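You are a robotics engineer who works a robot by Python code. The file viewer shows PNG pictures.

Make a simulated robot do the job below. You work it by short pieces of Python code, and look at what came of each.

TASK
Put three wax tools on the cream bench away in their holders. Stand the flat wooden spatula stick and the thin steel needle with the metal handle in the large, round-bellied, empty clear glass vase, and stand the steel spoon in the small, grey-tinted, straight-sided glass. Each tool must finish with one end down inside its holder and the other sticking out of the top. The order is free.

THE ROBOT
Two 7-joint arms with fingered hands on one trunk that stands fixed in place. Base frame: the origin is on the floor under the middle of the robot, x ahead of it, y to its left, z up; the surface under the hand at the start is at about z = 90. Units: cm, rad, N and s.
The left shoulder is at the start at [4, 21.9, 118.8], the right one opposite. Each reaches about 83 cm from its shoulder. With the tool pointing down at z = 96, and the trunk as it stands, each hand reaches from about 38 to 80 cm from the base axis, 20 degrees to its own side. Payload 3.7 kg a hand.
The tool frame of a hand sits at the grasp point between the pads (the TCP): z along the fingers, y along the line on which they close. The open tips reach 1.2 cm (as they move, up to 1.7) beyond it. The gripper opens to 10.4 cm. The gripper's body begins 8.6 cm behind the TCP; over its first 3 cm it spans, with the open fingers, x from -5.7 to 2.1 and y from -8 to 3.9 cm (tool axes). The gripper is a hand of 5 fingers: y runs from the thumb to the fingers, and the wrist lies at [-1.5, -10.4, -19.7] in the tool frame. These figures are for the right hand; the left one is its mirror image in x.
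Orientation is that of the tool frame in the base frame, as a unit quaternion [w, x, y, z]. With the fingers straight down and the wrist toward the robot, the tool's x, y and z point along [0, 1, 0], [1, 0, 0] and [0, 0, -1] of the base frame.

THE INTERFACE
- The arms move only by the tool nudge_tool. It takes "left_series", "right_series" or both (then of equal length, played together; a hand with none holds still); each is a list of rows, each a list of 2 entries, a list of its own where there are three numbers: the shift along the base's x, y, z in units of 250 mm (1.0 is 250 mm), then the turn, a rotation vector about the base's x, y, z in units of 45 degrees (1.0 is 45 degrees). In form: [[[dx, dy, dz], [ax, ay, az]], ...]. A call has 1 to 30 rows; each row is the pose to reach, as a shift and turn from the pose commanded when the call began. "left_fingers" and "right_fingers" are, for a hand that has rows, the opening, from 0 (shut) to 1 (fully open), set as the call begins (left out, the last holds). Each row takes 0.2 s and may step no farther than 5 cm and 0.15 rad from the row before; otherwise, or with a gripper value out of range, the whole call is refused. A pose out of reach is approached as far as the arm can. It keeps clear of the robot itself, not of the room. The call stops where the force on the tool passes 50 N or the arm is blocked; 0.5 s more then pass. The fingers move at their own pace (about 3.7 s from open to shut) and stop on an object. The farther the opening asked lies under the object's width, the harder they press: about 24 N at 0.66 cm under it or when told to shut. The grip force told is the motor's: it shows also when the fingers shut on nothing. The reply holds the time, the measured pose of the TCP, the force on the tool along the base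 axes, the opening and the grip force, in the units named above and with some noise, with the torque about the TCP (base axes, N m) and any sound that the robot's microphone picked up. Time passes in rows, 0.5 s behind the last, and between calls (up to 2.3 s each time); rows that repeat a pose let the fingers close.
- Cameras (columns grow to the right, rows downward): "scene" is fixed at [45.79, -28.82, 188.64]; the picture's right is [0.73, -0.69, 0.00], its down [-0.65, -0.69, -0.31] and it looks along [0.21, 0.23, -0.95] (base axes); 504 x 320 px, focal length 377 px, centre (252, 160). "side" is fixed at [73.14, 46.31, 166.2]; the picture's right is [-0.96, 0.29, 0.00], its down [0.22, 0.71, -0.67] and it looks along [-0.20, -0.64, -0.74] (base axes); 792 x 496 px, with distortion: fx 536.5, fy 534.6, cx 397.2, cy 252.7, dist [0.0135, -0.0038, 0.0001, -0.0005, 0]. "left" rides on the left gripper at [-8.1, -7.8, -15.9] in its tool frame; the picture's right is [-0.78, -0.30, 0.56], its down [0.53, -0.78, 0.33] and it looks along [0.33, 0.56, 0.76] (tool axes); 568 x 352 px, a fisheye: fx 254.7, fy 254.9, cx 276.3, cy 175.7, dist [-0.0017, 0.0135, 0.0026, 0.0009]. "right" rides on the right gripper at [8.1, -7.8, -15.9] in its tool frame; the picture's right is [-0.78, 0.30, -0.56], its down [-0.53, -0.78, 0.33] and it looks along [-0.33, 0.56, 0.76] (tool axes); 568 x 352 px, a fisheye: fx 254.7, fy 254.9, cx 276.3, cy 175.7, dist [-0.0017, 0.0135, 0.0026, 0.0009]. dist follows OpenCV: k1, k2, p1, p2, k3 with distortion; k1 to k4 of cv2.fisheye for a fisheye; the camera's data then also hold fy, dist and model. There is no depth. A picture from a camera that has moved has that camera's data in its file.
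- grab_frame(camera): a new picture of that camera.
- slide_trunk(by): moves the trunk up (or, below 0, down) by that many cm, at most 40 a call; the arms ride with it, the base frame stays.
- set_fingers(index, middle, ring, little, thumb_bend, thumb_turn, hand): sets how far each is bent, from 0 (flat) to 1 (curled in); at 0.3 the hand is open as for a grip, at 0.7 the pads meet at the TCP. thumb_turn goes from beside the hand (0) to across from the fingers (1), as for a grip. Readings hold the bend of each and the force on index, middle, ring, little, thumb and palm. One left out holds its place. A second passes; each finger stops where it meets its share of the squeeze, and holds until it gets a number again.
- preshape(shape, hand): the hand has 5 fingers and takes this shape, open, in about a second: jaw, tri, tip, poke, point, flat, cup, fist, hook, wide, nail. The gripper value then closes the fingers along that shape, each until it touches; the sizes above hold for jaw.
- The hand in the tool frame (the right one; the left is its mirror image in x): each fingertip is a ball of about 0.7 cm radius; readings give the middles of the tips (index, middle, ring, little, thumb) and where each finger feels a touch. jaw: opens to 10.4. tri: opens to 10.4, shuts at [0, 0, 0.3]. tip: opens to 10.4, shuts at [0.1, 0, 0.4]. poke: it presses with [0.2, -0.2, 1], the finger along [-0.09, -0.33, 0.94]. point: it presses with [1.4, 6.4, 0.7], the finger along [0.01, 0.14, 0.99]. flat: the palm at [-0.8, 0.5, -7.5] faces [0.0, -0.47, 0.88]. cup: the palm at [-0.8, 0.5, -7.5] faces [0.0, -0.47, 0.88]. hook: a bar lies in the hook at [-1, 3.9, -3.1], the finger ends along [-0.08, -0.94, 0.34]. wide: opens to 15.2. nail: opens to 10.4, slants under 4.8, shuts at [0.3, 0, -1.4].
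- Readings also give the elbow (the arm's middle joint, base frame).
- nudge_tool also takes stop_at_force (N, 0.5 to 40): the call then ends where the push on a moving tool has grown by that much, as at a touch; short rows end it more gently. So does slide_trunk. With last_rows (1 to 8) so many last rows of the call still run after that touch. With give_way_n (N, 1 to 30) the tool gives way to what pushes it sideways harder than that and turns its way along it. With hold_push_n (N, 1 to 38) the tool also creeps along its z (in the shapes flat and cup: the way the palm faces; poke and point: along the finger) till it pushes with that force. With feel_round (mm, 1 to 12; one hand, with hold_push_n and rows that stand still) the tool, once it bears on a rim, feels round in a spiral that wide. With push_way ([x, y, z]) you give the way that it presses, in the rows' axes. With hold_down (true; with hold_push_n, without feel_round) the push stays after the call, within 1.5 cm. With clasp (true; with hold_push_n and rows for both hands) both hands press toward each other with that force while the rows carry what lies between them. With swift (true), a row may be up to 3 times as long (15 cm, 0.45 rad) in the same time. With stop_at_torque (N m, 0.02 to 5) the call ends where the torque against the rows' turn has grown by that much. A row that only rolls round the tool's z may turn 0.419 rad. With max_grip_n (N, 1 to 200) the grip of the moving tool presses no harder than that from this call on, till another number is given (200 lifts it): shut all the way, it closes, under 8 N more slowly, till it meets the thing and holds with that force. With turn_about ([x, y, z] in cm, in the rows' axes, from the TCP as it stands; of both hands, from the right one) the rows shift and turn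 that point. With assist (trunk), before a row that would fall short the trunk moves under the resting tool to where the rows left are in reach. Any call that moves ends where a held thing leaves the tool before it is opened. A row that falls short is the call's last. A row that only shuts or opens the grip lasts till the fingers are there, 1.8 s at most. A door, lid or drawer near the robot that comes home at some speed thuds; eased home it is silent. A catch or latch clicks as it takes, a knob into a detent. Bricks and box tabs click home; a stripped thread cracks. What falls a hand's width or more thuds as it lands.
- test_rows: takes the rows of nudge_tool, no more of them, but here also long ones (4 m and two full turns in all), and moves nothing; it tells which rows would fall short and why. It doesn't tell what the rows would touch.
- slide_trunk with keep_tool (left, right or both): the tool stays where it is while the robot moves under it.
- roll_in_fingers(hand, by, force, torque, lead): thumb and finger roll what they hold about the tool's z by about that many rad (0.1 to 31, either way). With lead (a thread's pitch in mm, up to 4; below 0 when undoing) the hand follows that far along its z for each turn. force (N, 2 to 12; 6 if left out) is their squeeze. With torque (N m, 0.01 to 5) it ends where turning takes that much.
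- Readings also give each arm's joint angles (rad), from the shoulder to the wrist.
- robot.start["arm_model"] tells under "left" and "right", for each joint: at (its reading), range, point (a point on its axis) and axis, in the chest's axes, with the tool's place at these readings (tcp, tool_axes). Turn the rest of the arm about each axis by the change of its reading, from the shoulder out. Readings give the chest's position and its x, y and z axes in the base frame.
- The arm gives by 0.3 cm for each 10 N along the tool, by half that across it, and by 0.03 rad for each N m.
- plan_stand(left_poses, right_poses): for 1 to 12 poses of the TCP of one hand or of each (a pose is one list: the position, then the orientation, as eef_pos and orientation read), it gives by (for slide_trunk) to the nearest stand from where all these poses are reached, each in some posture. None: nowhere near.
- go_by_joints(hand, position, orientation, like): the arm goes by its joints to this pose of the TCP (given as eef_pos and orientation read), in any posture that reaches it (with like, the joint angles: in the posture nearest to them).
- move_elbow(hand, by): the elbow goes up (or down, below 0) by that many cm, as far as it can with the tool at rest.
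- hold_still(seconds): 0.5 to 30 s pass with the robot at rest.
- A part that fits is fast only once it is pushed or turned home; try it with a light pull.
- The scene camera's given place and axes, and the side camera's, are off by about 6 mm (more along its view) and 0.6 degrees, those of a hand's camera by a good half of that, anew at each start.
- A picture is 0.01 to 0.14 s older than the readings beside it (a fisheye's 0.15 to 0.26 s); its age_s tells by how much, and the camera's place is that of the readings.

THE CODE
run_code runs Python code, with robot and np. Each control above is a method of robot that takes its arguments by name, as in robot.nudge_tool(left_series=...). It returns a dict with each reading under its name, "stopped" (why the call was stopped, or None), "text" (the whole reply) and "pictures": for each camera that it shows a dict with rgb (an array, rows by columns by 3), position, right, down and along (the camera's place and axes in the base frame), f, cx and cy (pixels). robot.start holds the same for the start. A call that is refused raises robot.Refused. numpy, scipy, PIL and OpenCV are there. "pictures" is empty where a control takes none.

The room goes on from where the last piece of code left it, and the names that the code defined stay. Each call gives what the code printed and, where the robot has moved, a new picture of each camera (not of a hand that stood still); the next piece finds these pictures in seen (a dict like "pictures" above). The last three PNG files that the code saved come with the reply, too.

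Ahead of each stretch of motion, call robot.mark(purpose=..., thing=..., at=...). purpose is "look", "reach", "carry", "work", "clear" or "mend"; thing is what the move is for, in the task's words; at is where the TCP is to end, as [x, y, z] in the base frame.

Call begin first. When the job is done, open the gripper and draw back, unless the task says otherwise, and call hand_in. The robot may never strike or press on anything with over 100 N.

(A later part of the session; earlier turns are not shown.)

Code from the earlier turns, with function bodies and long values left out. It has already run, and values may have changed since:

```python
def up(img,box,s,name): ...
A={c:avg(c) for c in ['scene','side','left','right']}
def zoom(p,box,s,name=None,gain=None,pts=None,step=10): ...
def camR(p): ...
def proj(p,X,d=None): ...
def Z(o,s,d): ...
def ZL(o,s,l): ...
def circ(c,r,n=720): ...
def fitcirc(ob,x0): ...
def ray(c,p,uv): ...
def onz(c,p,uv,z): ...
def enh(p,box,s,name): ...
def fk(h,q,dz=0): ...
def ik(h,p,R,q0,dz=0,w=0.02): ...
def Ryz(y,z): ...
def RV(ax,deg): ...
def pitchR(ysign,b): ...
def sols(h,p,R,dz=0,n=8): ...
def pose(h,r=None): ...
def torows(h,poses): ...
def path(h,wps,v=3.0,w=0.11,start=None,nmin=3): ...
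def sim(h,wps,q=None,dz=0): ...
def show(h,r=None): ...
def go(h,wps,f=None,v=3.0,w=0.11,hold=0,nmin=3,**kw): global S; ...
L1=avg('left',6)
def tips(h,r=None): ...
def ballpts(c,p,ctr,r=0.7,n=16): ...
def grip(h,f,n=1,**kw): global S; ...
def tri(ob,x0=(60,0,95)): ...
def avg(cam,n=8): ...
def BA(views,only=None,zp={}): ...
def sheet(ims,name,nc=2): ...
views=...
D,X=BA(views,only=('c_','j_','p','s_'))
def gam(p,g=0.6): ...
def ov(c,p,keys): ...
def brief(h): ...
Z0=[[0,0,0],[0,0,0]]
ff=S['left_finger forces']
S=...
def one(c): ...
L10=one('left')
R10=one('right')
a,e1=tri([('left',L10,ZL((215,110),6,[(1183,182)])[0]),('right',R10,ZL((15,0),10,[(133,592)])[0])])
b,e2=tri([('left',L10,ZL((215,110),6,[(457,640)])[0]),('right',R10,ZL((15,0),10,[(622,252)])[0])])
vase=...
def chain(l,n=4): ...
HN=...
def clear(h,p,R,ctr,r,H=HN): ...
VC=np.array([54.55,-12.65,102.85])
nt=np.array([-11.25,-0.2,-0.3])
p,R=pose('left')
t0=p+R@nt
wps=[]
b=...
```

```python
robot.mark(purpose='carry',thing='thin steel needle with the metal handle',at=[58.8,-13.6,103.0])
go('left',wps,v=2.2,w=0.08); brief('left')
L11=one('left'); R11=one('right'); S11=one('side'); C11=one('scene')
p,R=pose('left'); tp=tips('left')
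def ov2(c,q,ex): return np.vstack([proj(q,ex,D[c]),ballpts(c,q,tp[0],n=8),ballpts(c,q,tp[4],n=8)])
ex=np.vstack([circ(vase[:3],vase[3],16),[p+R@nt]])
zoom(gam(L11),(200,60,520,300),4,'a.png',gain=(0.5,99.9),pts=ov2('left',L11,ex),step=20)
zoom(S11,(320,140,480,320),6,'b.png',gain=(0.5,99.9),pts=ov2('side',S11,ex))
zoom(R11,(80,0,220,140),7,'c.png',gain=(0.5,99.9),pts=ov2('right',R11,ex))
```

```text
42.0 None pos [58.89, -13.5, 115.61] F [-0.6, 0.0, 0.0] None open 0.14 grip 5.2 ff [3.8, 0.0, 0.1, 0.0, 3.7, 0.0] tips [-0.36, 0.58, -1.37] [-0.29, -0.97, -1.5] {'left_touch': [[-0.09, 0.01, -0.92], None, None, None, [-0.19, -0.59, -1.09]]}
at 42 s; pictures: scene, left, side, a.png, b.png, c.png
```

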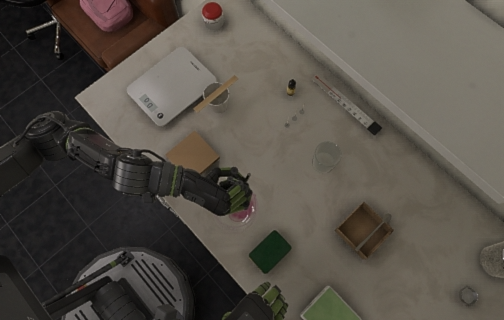

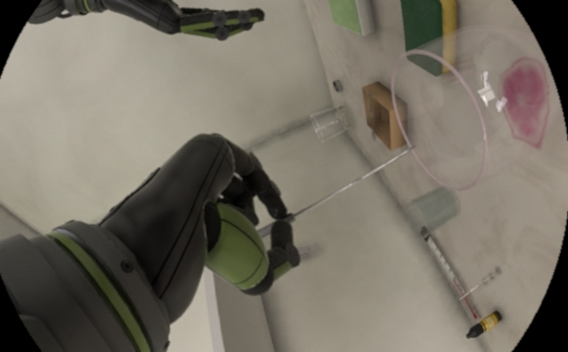

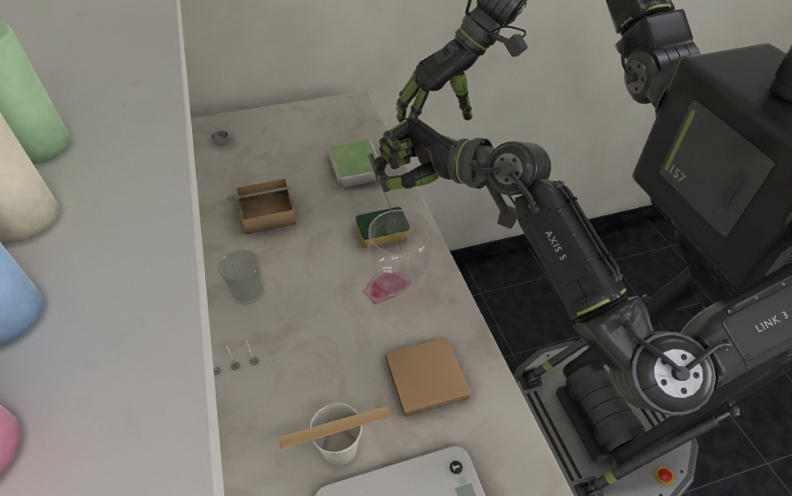

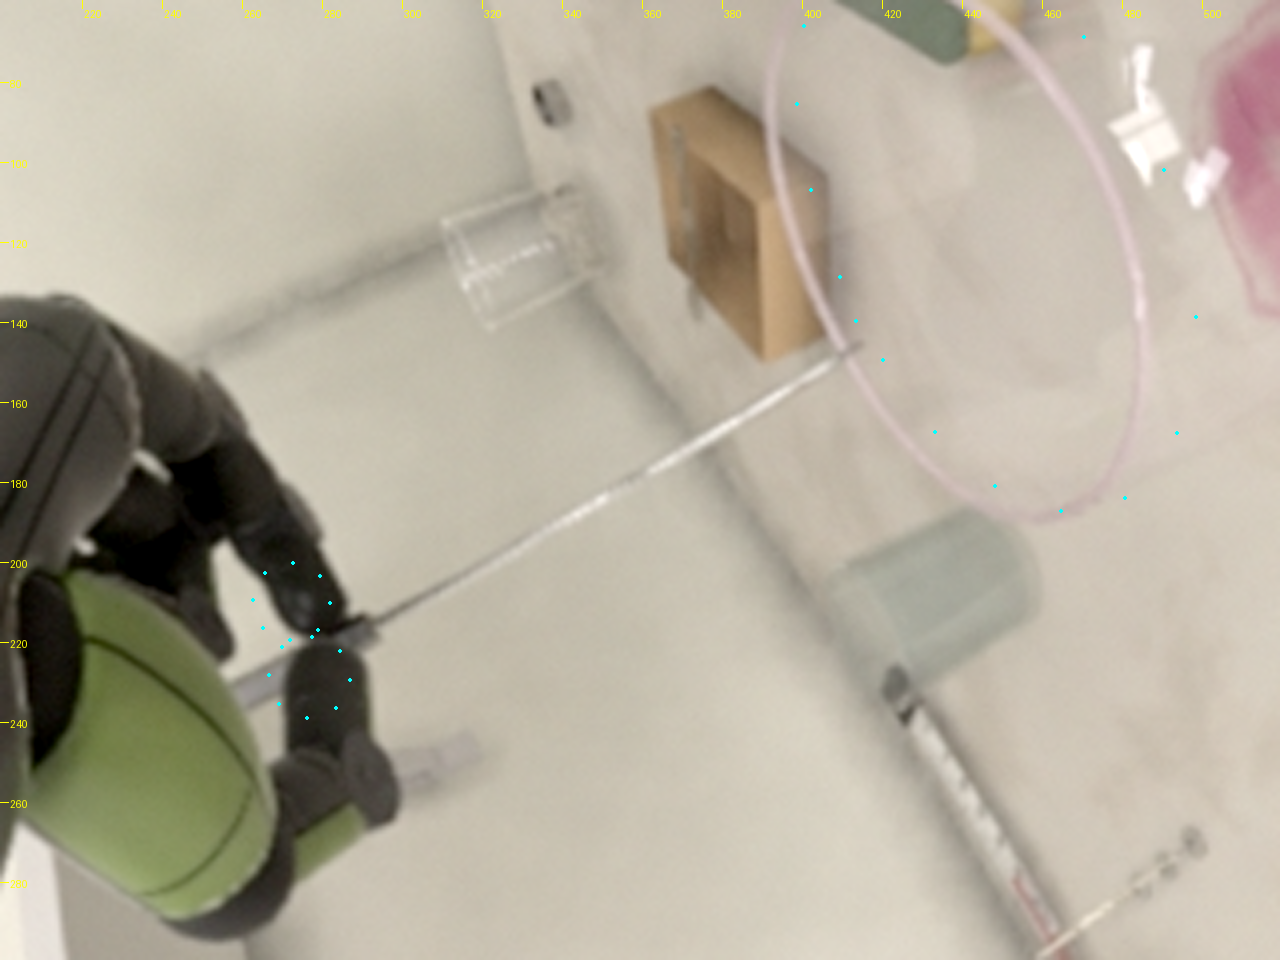

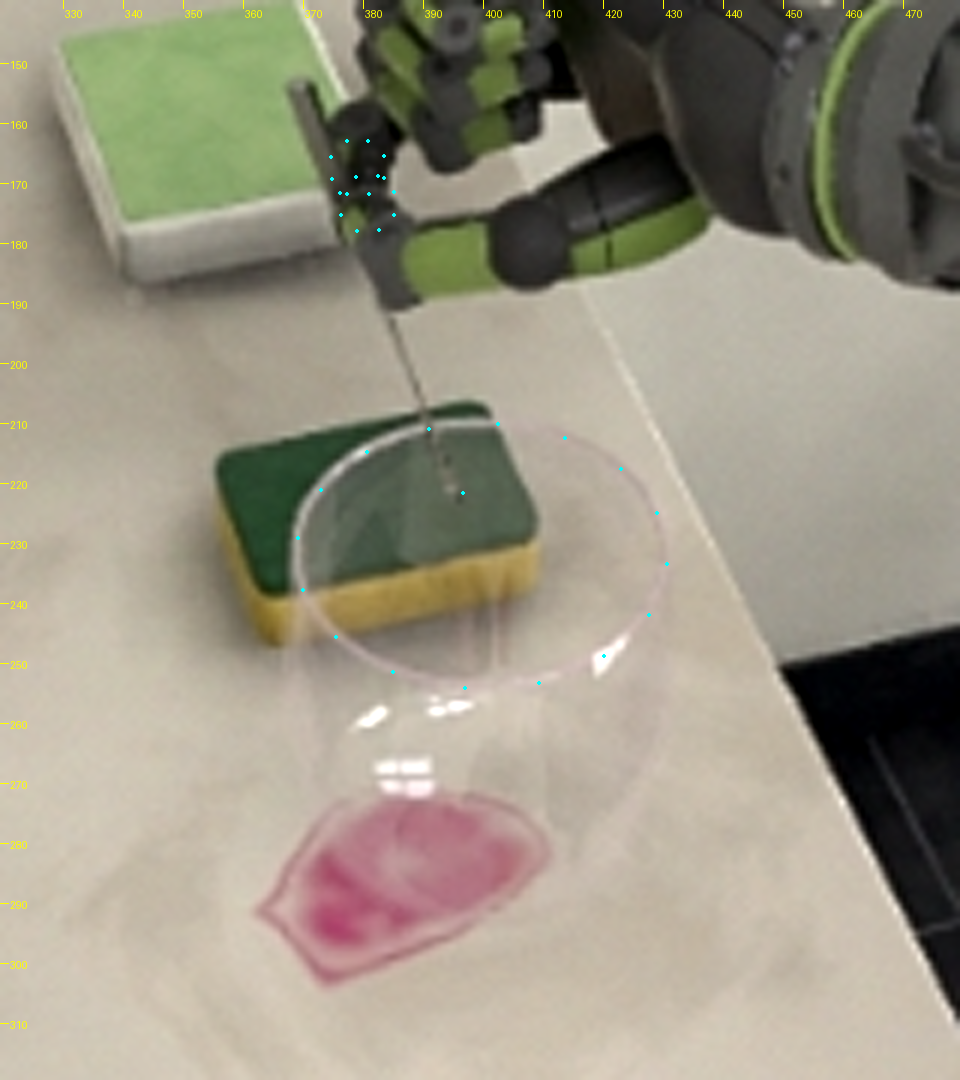

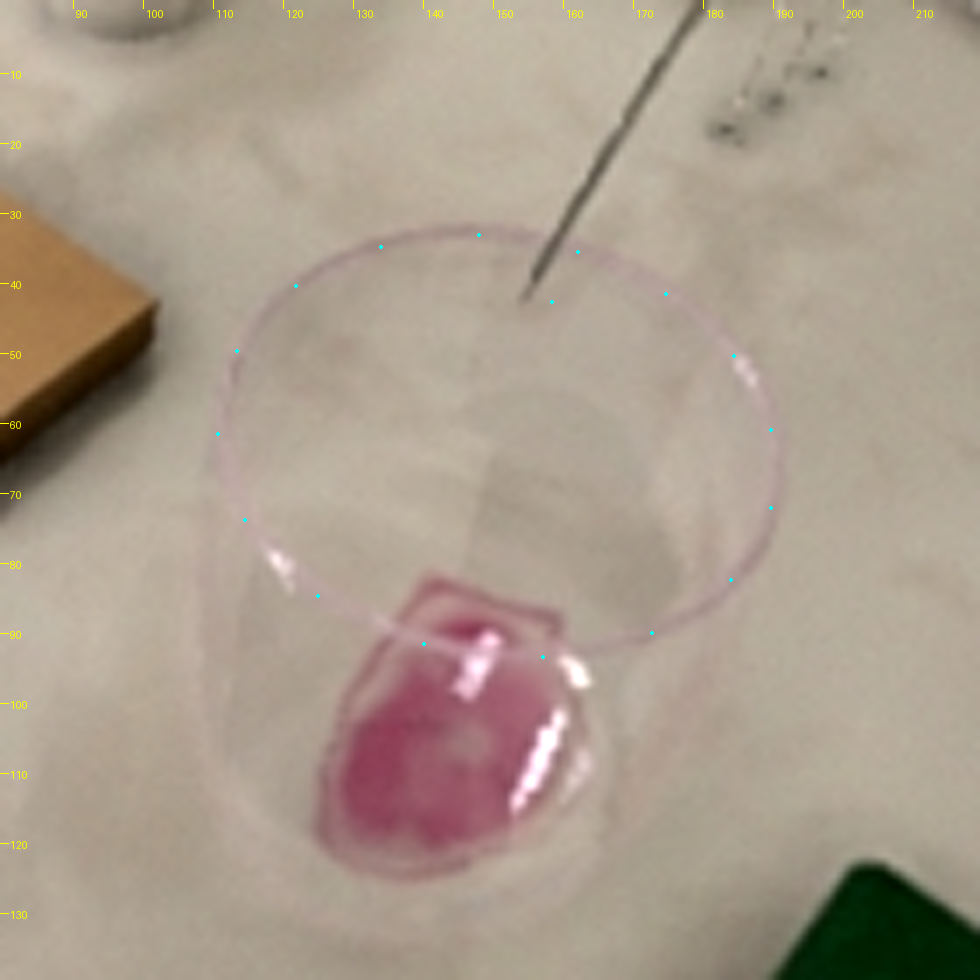

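```python
X['h_t']=np.array([55,-12.3,105.])
views+=[('left',L11,Z((200,60),4,dict(x_mm=(649,108),x_pm=(669,258),x_pp=(764,362),x_mp=(757,203),xb_mp=(829,172),w1=(1193,842),w2=(1167,866),w3=(1143,886),cap=(902,692),sp_b=(697,320),sp_h=(678,127),h_t=(863,343)))),
('side',S11,Z((320,140),6,dict(h_t=(455,497)))),('right',R11,Z((80,0),7,dict(h_t=(523,302),p1=(428,575),p2=(563,613),w1=(726,130))))]
D,X=BA(views,only=('h_','p','s_','x','sp','w','c_'))
def vfit(): return fitcirc([('scene',A['scene'],ZL((160,65),7,[(370,990),(520,826),(672,985),(520,1143)])),
('left',A['left'],ZL((425,95),7,[(157,310),(400,95),(670,360),(450,606),(600,555),(230,160)])),
('side',A['side'],ZL((345,200),7,[(176,230),(400,74),(390,379),(560,135),(240,335)])),
('right',A['right'],ZL((90,20),7,[(152,280),(410,94),(709,320),(520,510),(215,432),(650,190),(230,142)])),
('left',L1,ZL((160,0),7,[(440,255),(560,140),(350,130)])),
('left',L11,ZL((200,60),4,[(769,110),(808,285),(905,440),(1040,520),(1140,300),(1075,115)]))],[55,-12,103,5])
vase=vfit()
ex=np.vstack([circ(vase[:3],vase[3],16),[X[k] for k in views[-3][2]]])
zoom(gam(L11),(200,60,520,300),4,'a.png',gain=(0.5,99.9),pts=ov2('left',L11,ex),step=20)
print(R.T@(X['h_t']-p))
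```

```text
cost 60.243406932601275
scene [-0.03 -0.35  0.45] [ 0.19 -0.55  0.06]
side [-0.07  0.18  0.23] [-0.04  0.17  0.22]
left [-0.43 -0.12 -0.2 ] [ 0.18 -0.31  0.16]
right [ 0.18  0.09 -0.52] [ 0.02 -0.    0.08]
c_mm [50.97  1.68 91.6 ]
c_mp [51.   12.15 91.57]
c_pm [61.48  1.61 91.47]
c_pp [61.48 12.19 91.58]
h_t [ 55.2 -12.2 105.1]
p1 [60.33 -8.81 90.04]
p2 [ 61.58 -12.15  90.02]
s_mm [64.42 13.57 97.2 ]
s_mp [64.46 15.18 97.13]
s_pm [79.35 13.56 97.17]
s_pp [79.38 15.19 97.21]
sp_b [ 82.03 -39.5   94.15]
sp_h [ 69.3  -39.49  94.09]
w1 [81.84 -3.57 90.16]
w2 [84.83 -3.55 90.18]
w3 [87.8  -3.54 90.15]
x_mm [ 69.84 -42.63  93.86]
x_mp [ 69.83 -32.8   94.04]
x_pm [ 79.7  -42.68  93.9 ]
x_pp [ 79.69 -32.94  93.96]
xb_mp [ 69.9  -32.87  90.09]
[ 54.53 -12.78 103.05   5.05] 3.95
[-11.203  -0.49   -0.248]
at 42 s; pictures: a.png
```

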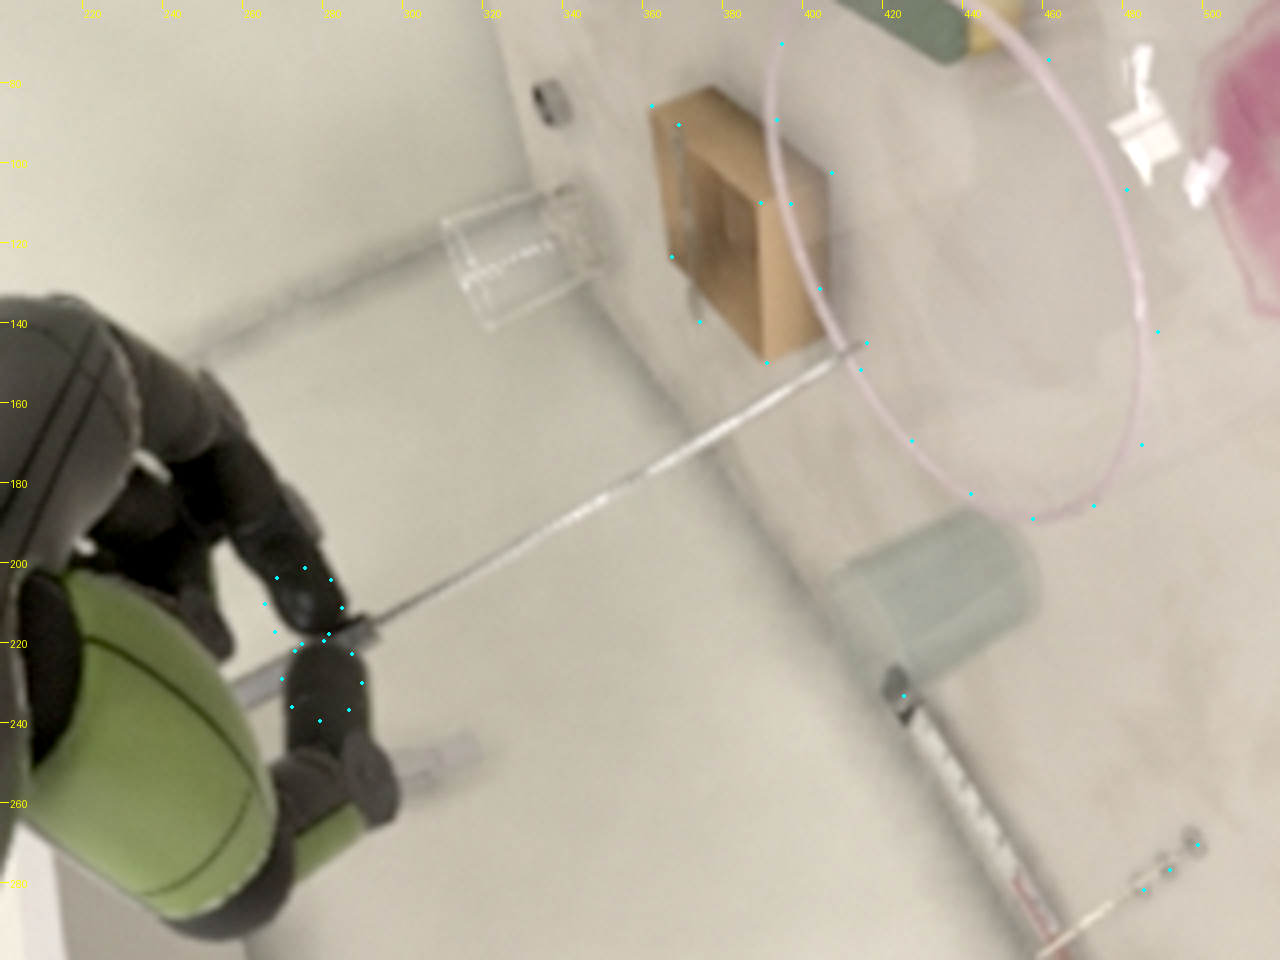

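```python
VC=np.array([54.53,-12.78,103.1]); nt=np.array([-11.2,-0.49,-0.25])
uz=RV([0,0,1],-14)@np.array([1,0,0])
Rnf=RV([0,0,1],-11)@pitchR(-1,18)
tgt=np.array([*(VC+0.7*uz)[:2],92.9])-Rnf@nt; print(tgt,clear('left',tgt,Rnf,VC,5.07))
go('left',[(tgt,Rnf)],v=1.3,hold=1); brief('left')
L12=one('left'); R12=avg('right',3); S12=avg('side',3)
p,R=pose('left'); tp=tips('left'); ex=np.vstack([circ(vase[:3],vase[3],16),[p+R@nt]]); print(p+R@nt)
zoom(gam(L12),(180,70,480,320),5,'a.png',gain=(0.5,99.9),pts=ov2('left',L12,ex),step=20)
zoom(S12,(340,170,480,320),6,'b.png',gain=(0.5,99.9),pts=ov2('side',S12,ex))
zoom(R12,(80,0,220,140),7,'c.png',gain=(0.5,99.9),pts=ov2('right',R12,ex))
```

```text
[ 58.747 -14.136 103.475] 0.2966964556676338
45.0 None pos [58.77, -14.17, 103.53] F [-0.1, 0.4, -0.3] None open 0.14 grip 4.8 ff [3.6, 0.0, 0.0, 0.0, 3.7, 0.0] tips [-0.36, 0.58, -1.37] [-0.29, -0.97, -1.5] {'left_touch': [[-0.06, -0.01, -0.86], None, None, None, [-0.16, -0.51, -1.23]]}
[ 55.241 -12.999  92.951]
at 45 s; pictures: scene, left, side, a.png, b.png, c.png
```

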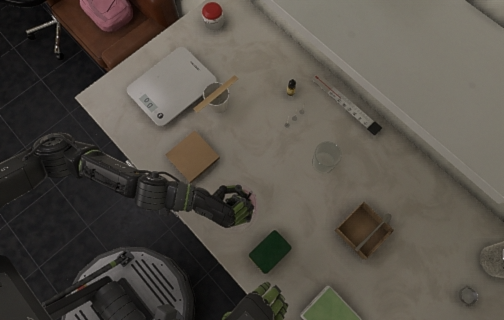

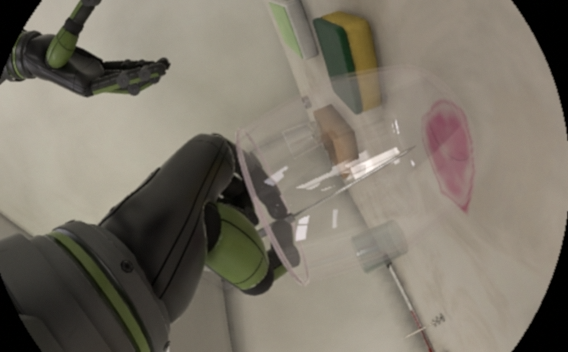

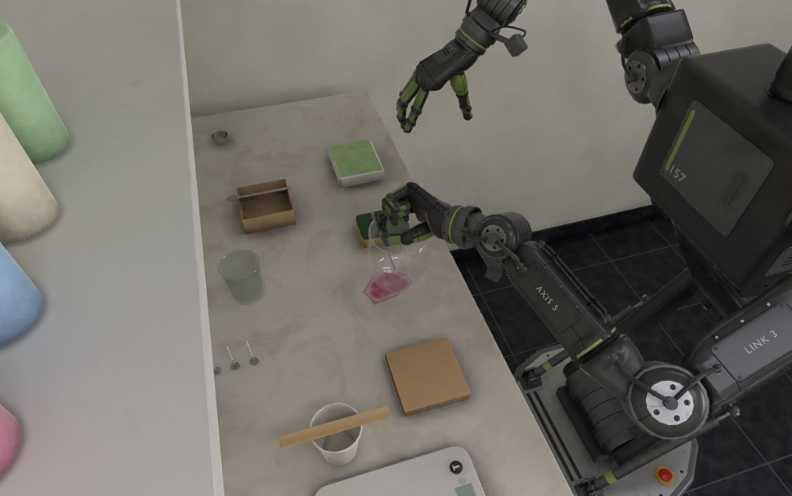

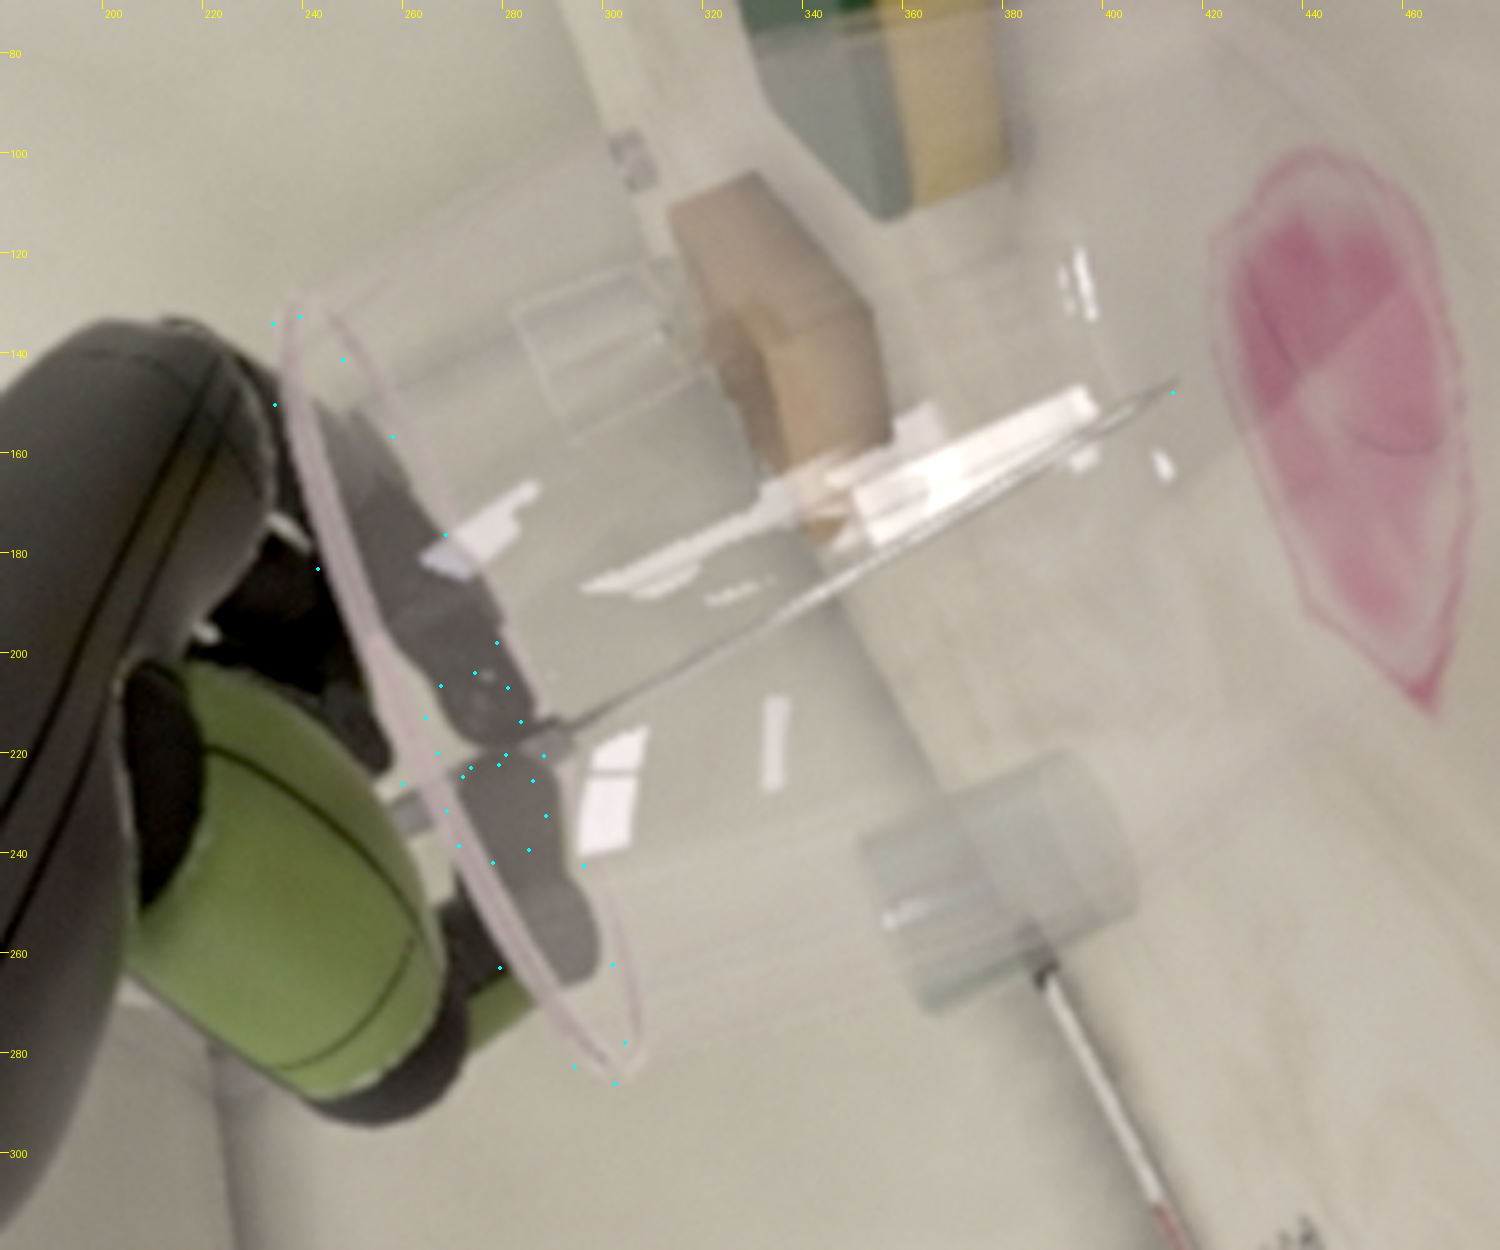

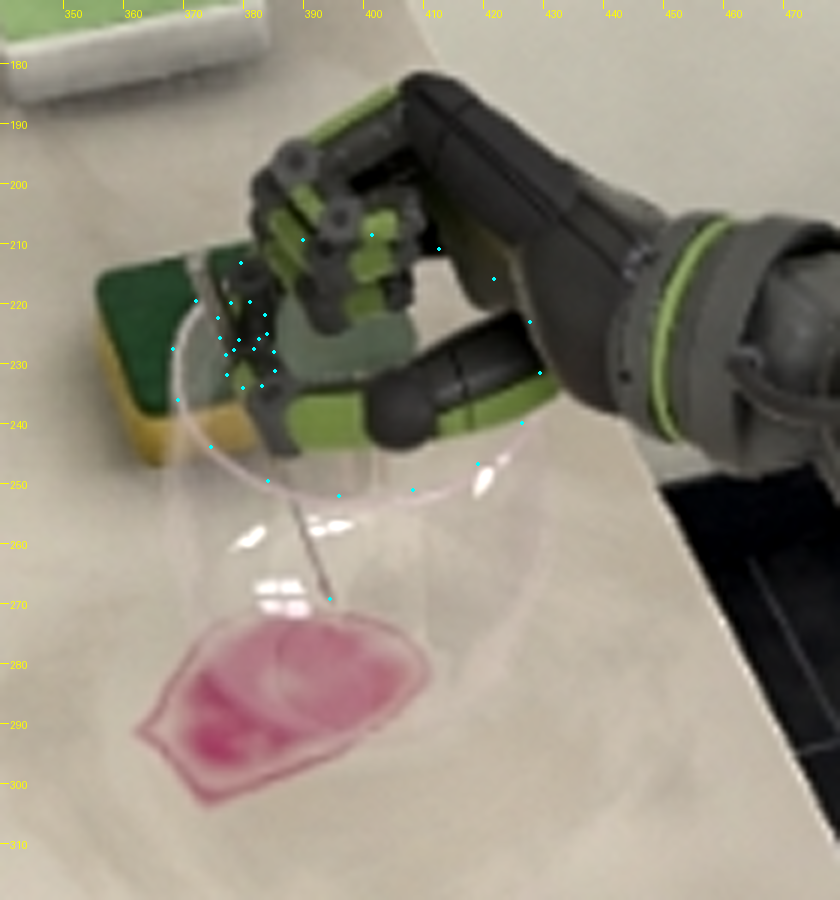

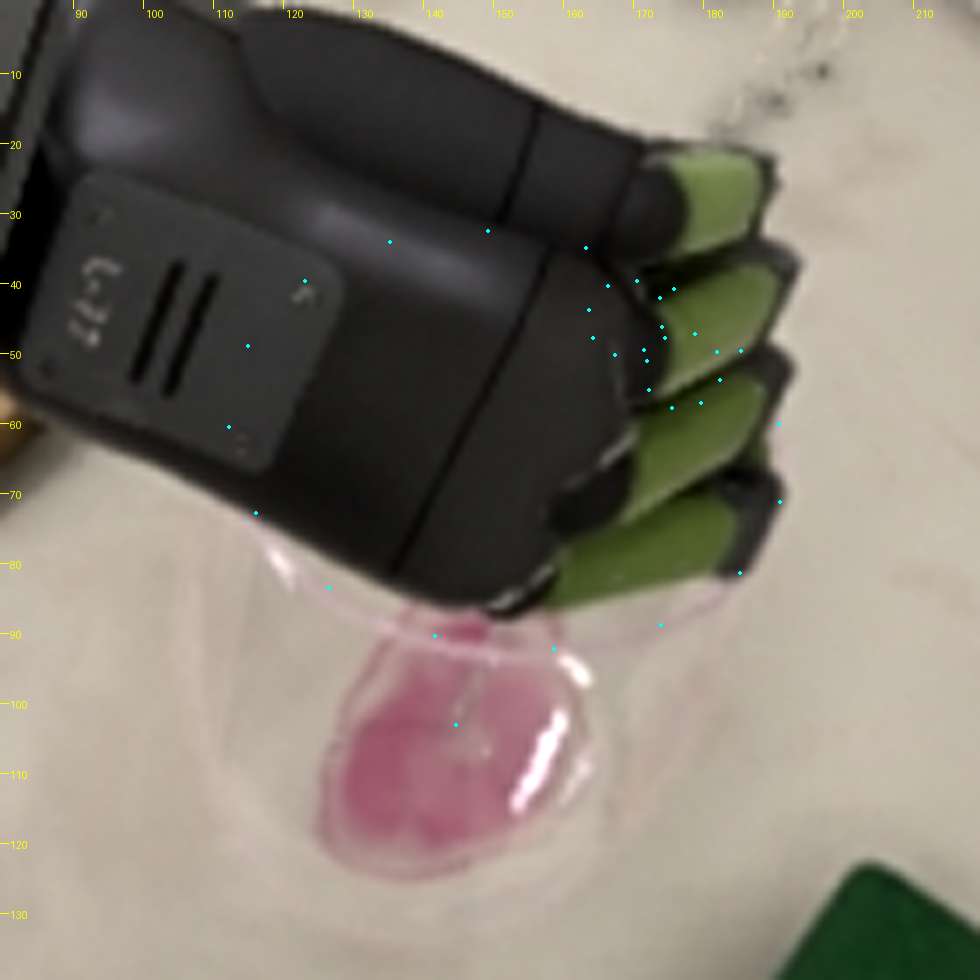

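```python
robot.mark(purpose='clear',thing='thin steel needle with the metal handle',at=[56,-10,109])
grip('left',0.09,n=2); brief('left')
L13=avg('left',2); R13=avg('right',2); S13=avg('side',2)
zoom(gam(L13),(180,70,480,320),5,'a.png',gain=(0.5,99.9),step=20)
zoom(S13,(340,170,480,320),6,'b.png',gain=(0.5,99.9))
zoom(R13,(80,0,220,140),7,'c.png',gain=(0.5,99.9))
```

```text
46.3 None pos [58.76, -14.2, 103.53] F [-0.1, 0.1, 0.3] [0.17, -0.08, -0.03] open 1.02 grip 0.1 ff [0.0, 0.1, 0.0, 0.0, 0.2, 0.1] tips [-0.4, 1.19, -1.4] [-0.3, -1.36, -1.48] {}
at 46 s; pictures: scene, left, side, a.png, b.png, c.png
```

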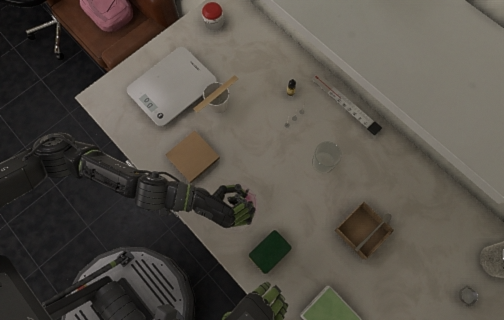

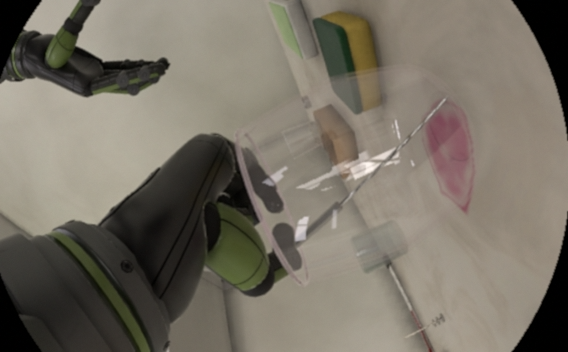

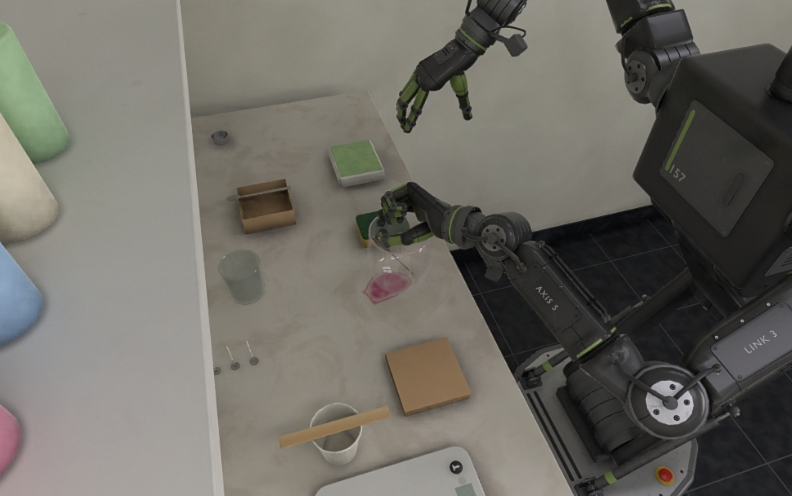

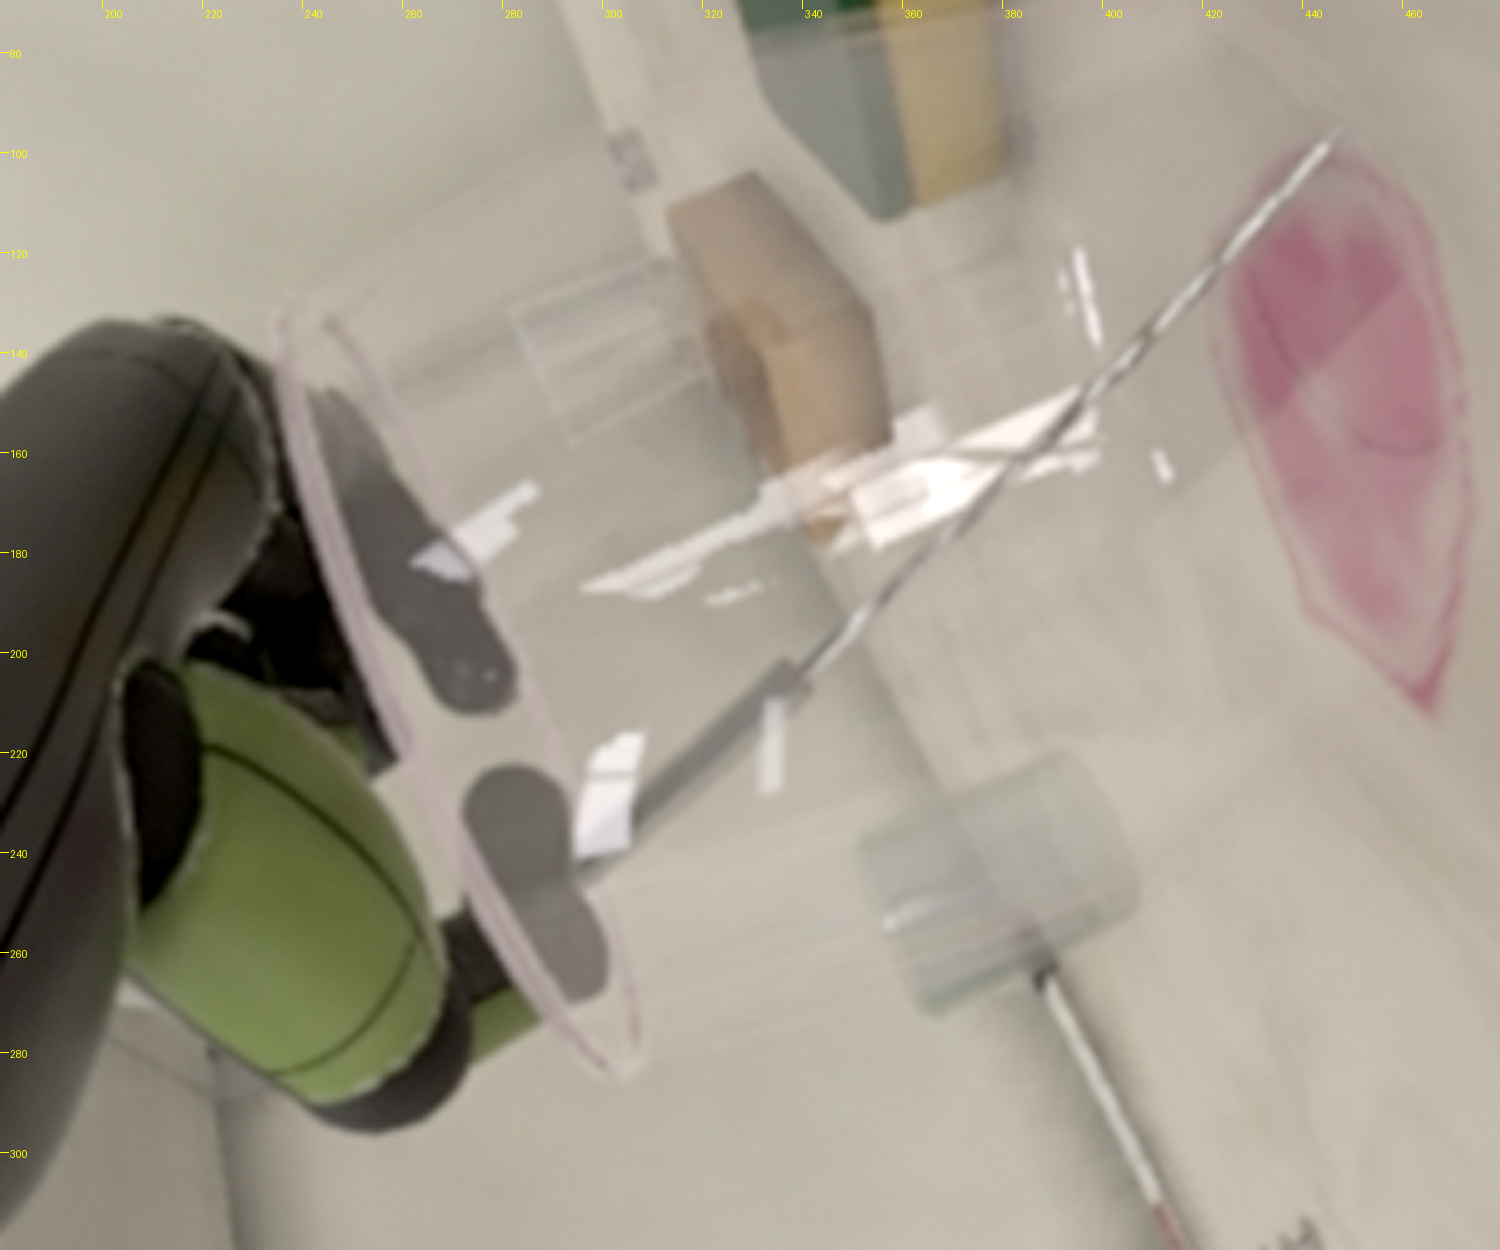

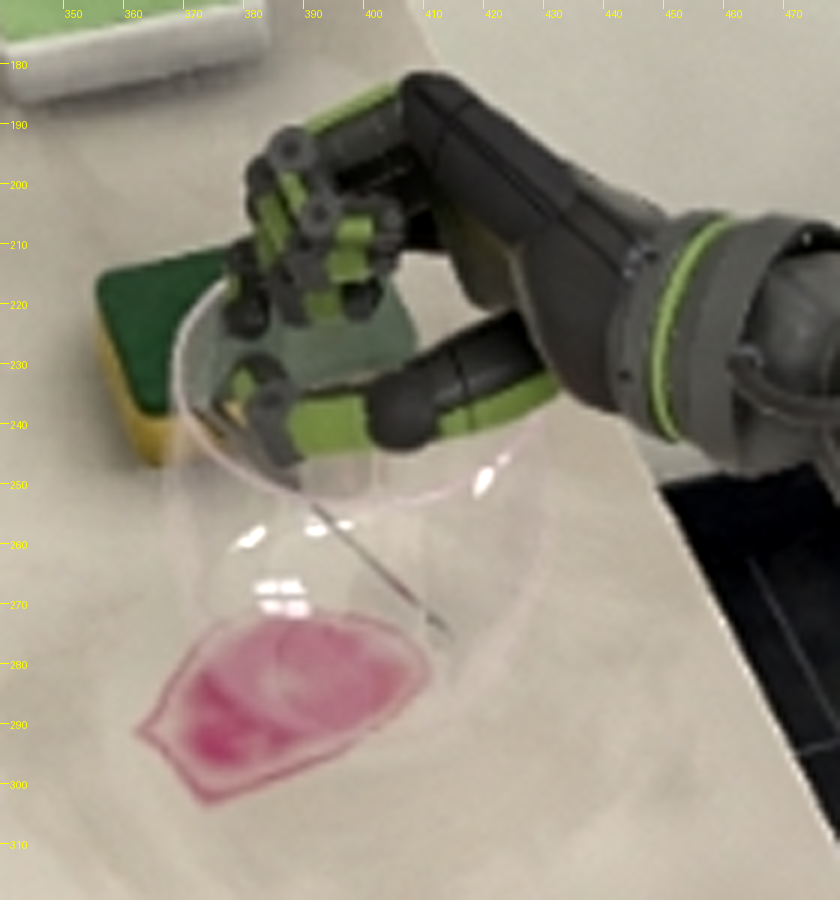

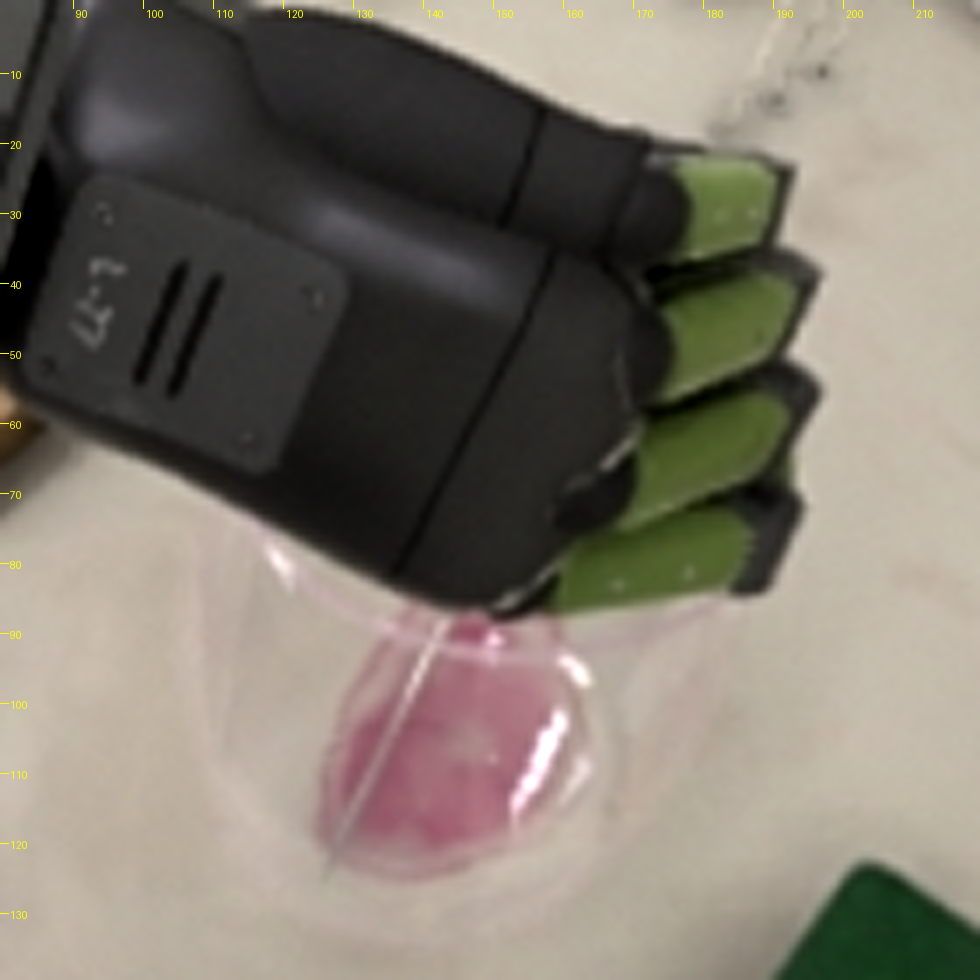

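```python
ft,e=tri([('left',L13,ZL((180,70),5,[(1343,130)])[0]),('side',S13,ZL((340,170),6,[(456,642)])[0]),('right',R13,ZL((80,0),7,[(325,885)])[0])]); print(ft,e,np.linalg.norm(ft[:2]-VC[:2]))
js,e=tri([('left',L13,ZL((180,70),5,[(797,679)])[0]),('side',S13,ZL((340,170),6,[(296,490)])[0])]); print(js,e)
d=(js-ft)/np.linalg.norm(js-ft); top=ft+d*14.95; print(np.linalg.norm(js-ft),top,np.linalg.norm(top[:2]-VC[:2]),np.degrees(np.arccos(d[2])))
L13=avg('left',10); S13=avg('side',10); C13=avg('scene',6)
sheet([zoom(gam(L13),(260,190,350,280),8,gain=(0.5,99.9),pts=proj(L13,[top],D['left'])),zoom(gam(S13),(355,215,405,265),14,gain=(0.5,99.9),pts=proj(S13,[top],D['side'])),zoom(gam(C13),(215,175,265,225),14,gain=(0.5,99.9),pts=proj(C13,[top],D['scene']))],'a.png')
enh(L13,(220,40,500,300),3,'b.png')
```

```text
[ 51.496 -12.425  90.77 ] 1.8 3.0548979732096666
[ 56.404 -12.286  99.186] 1.1
9.74384817868172 [ 59.027 -12.212 103.682] 4.532763727090141 30.262449145278925
at 46 s; pictures: a.png, b.png
```

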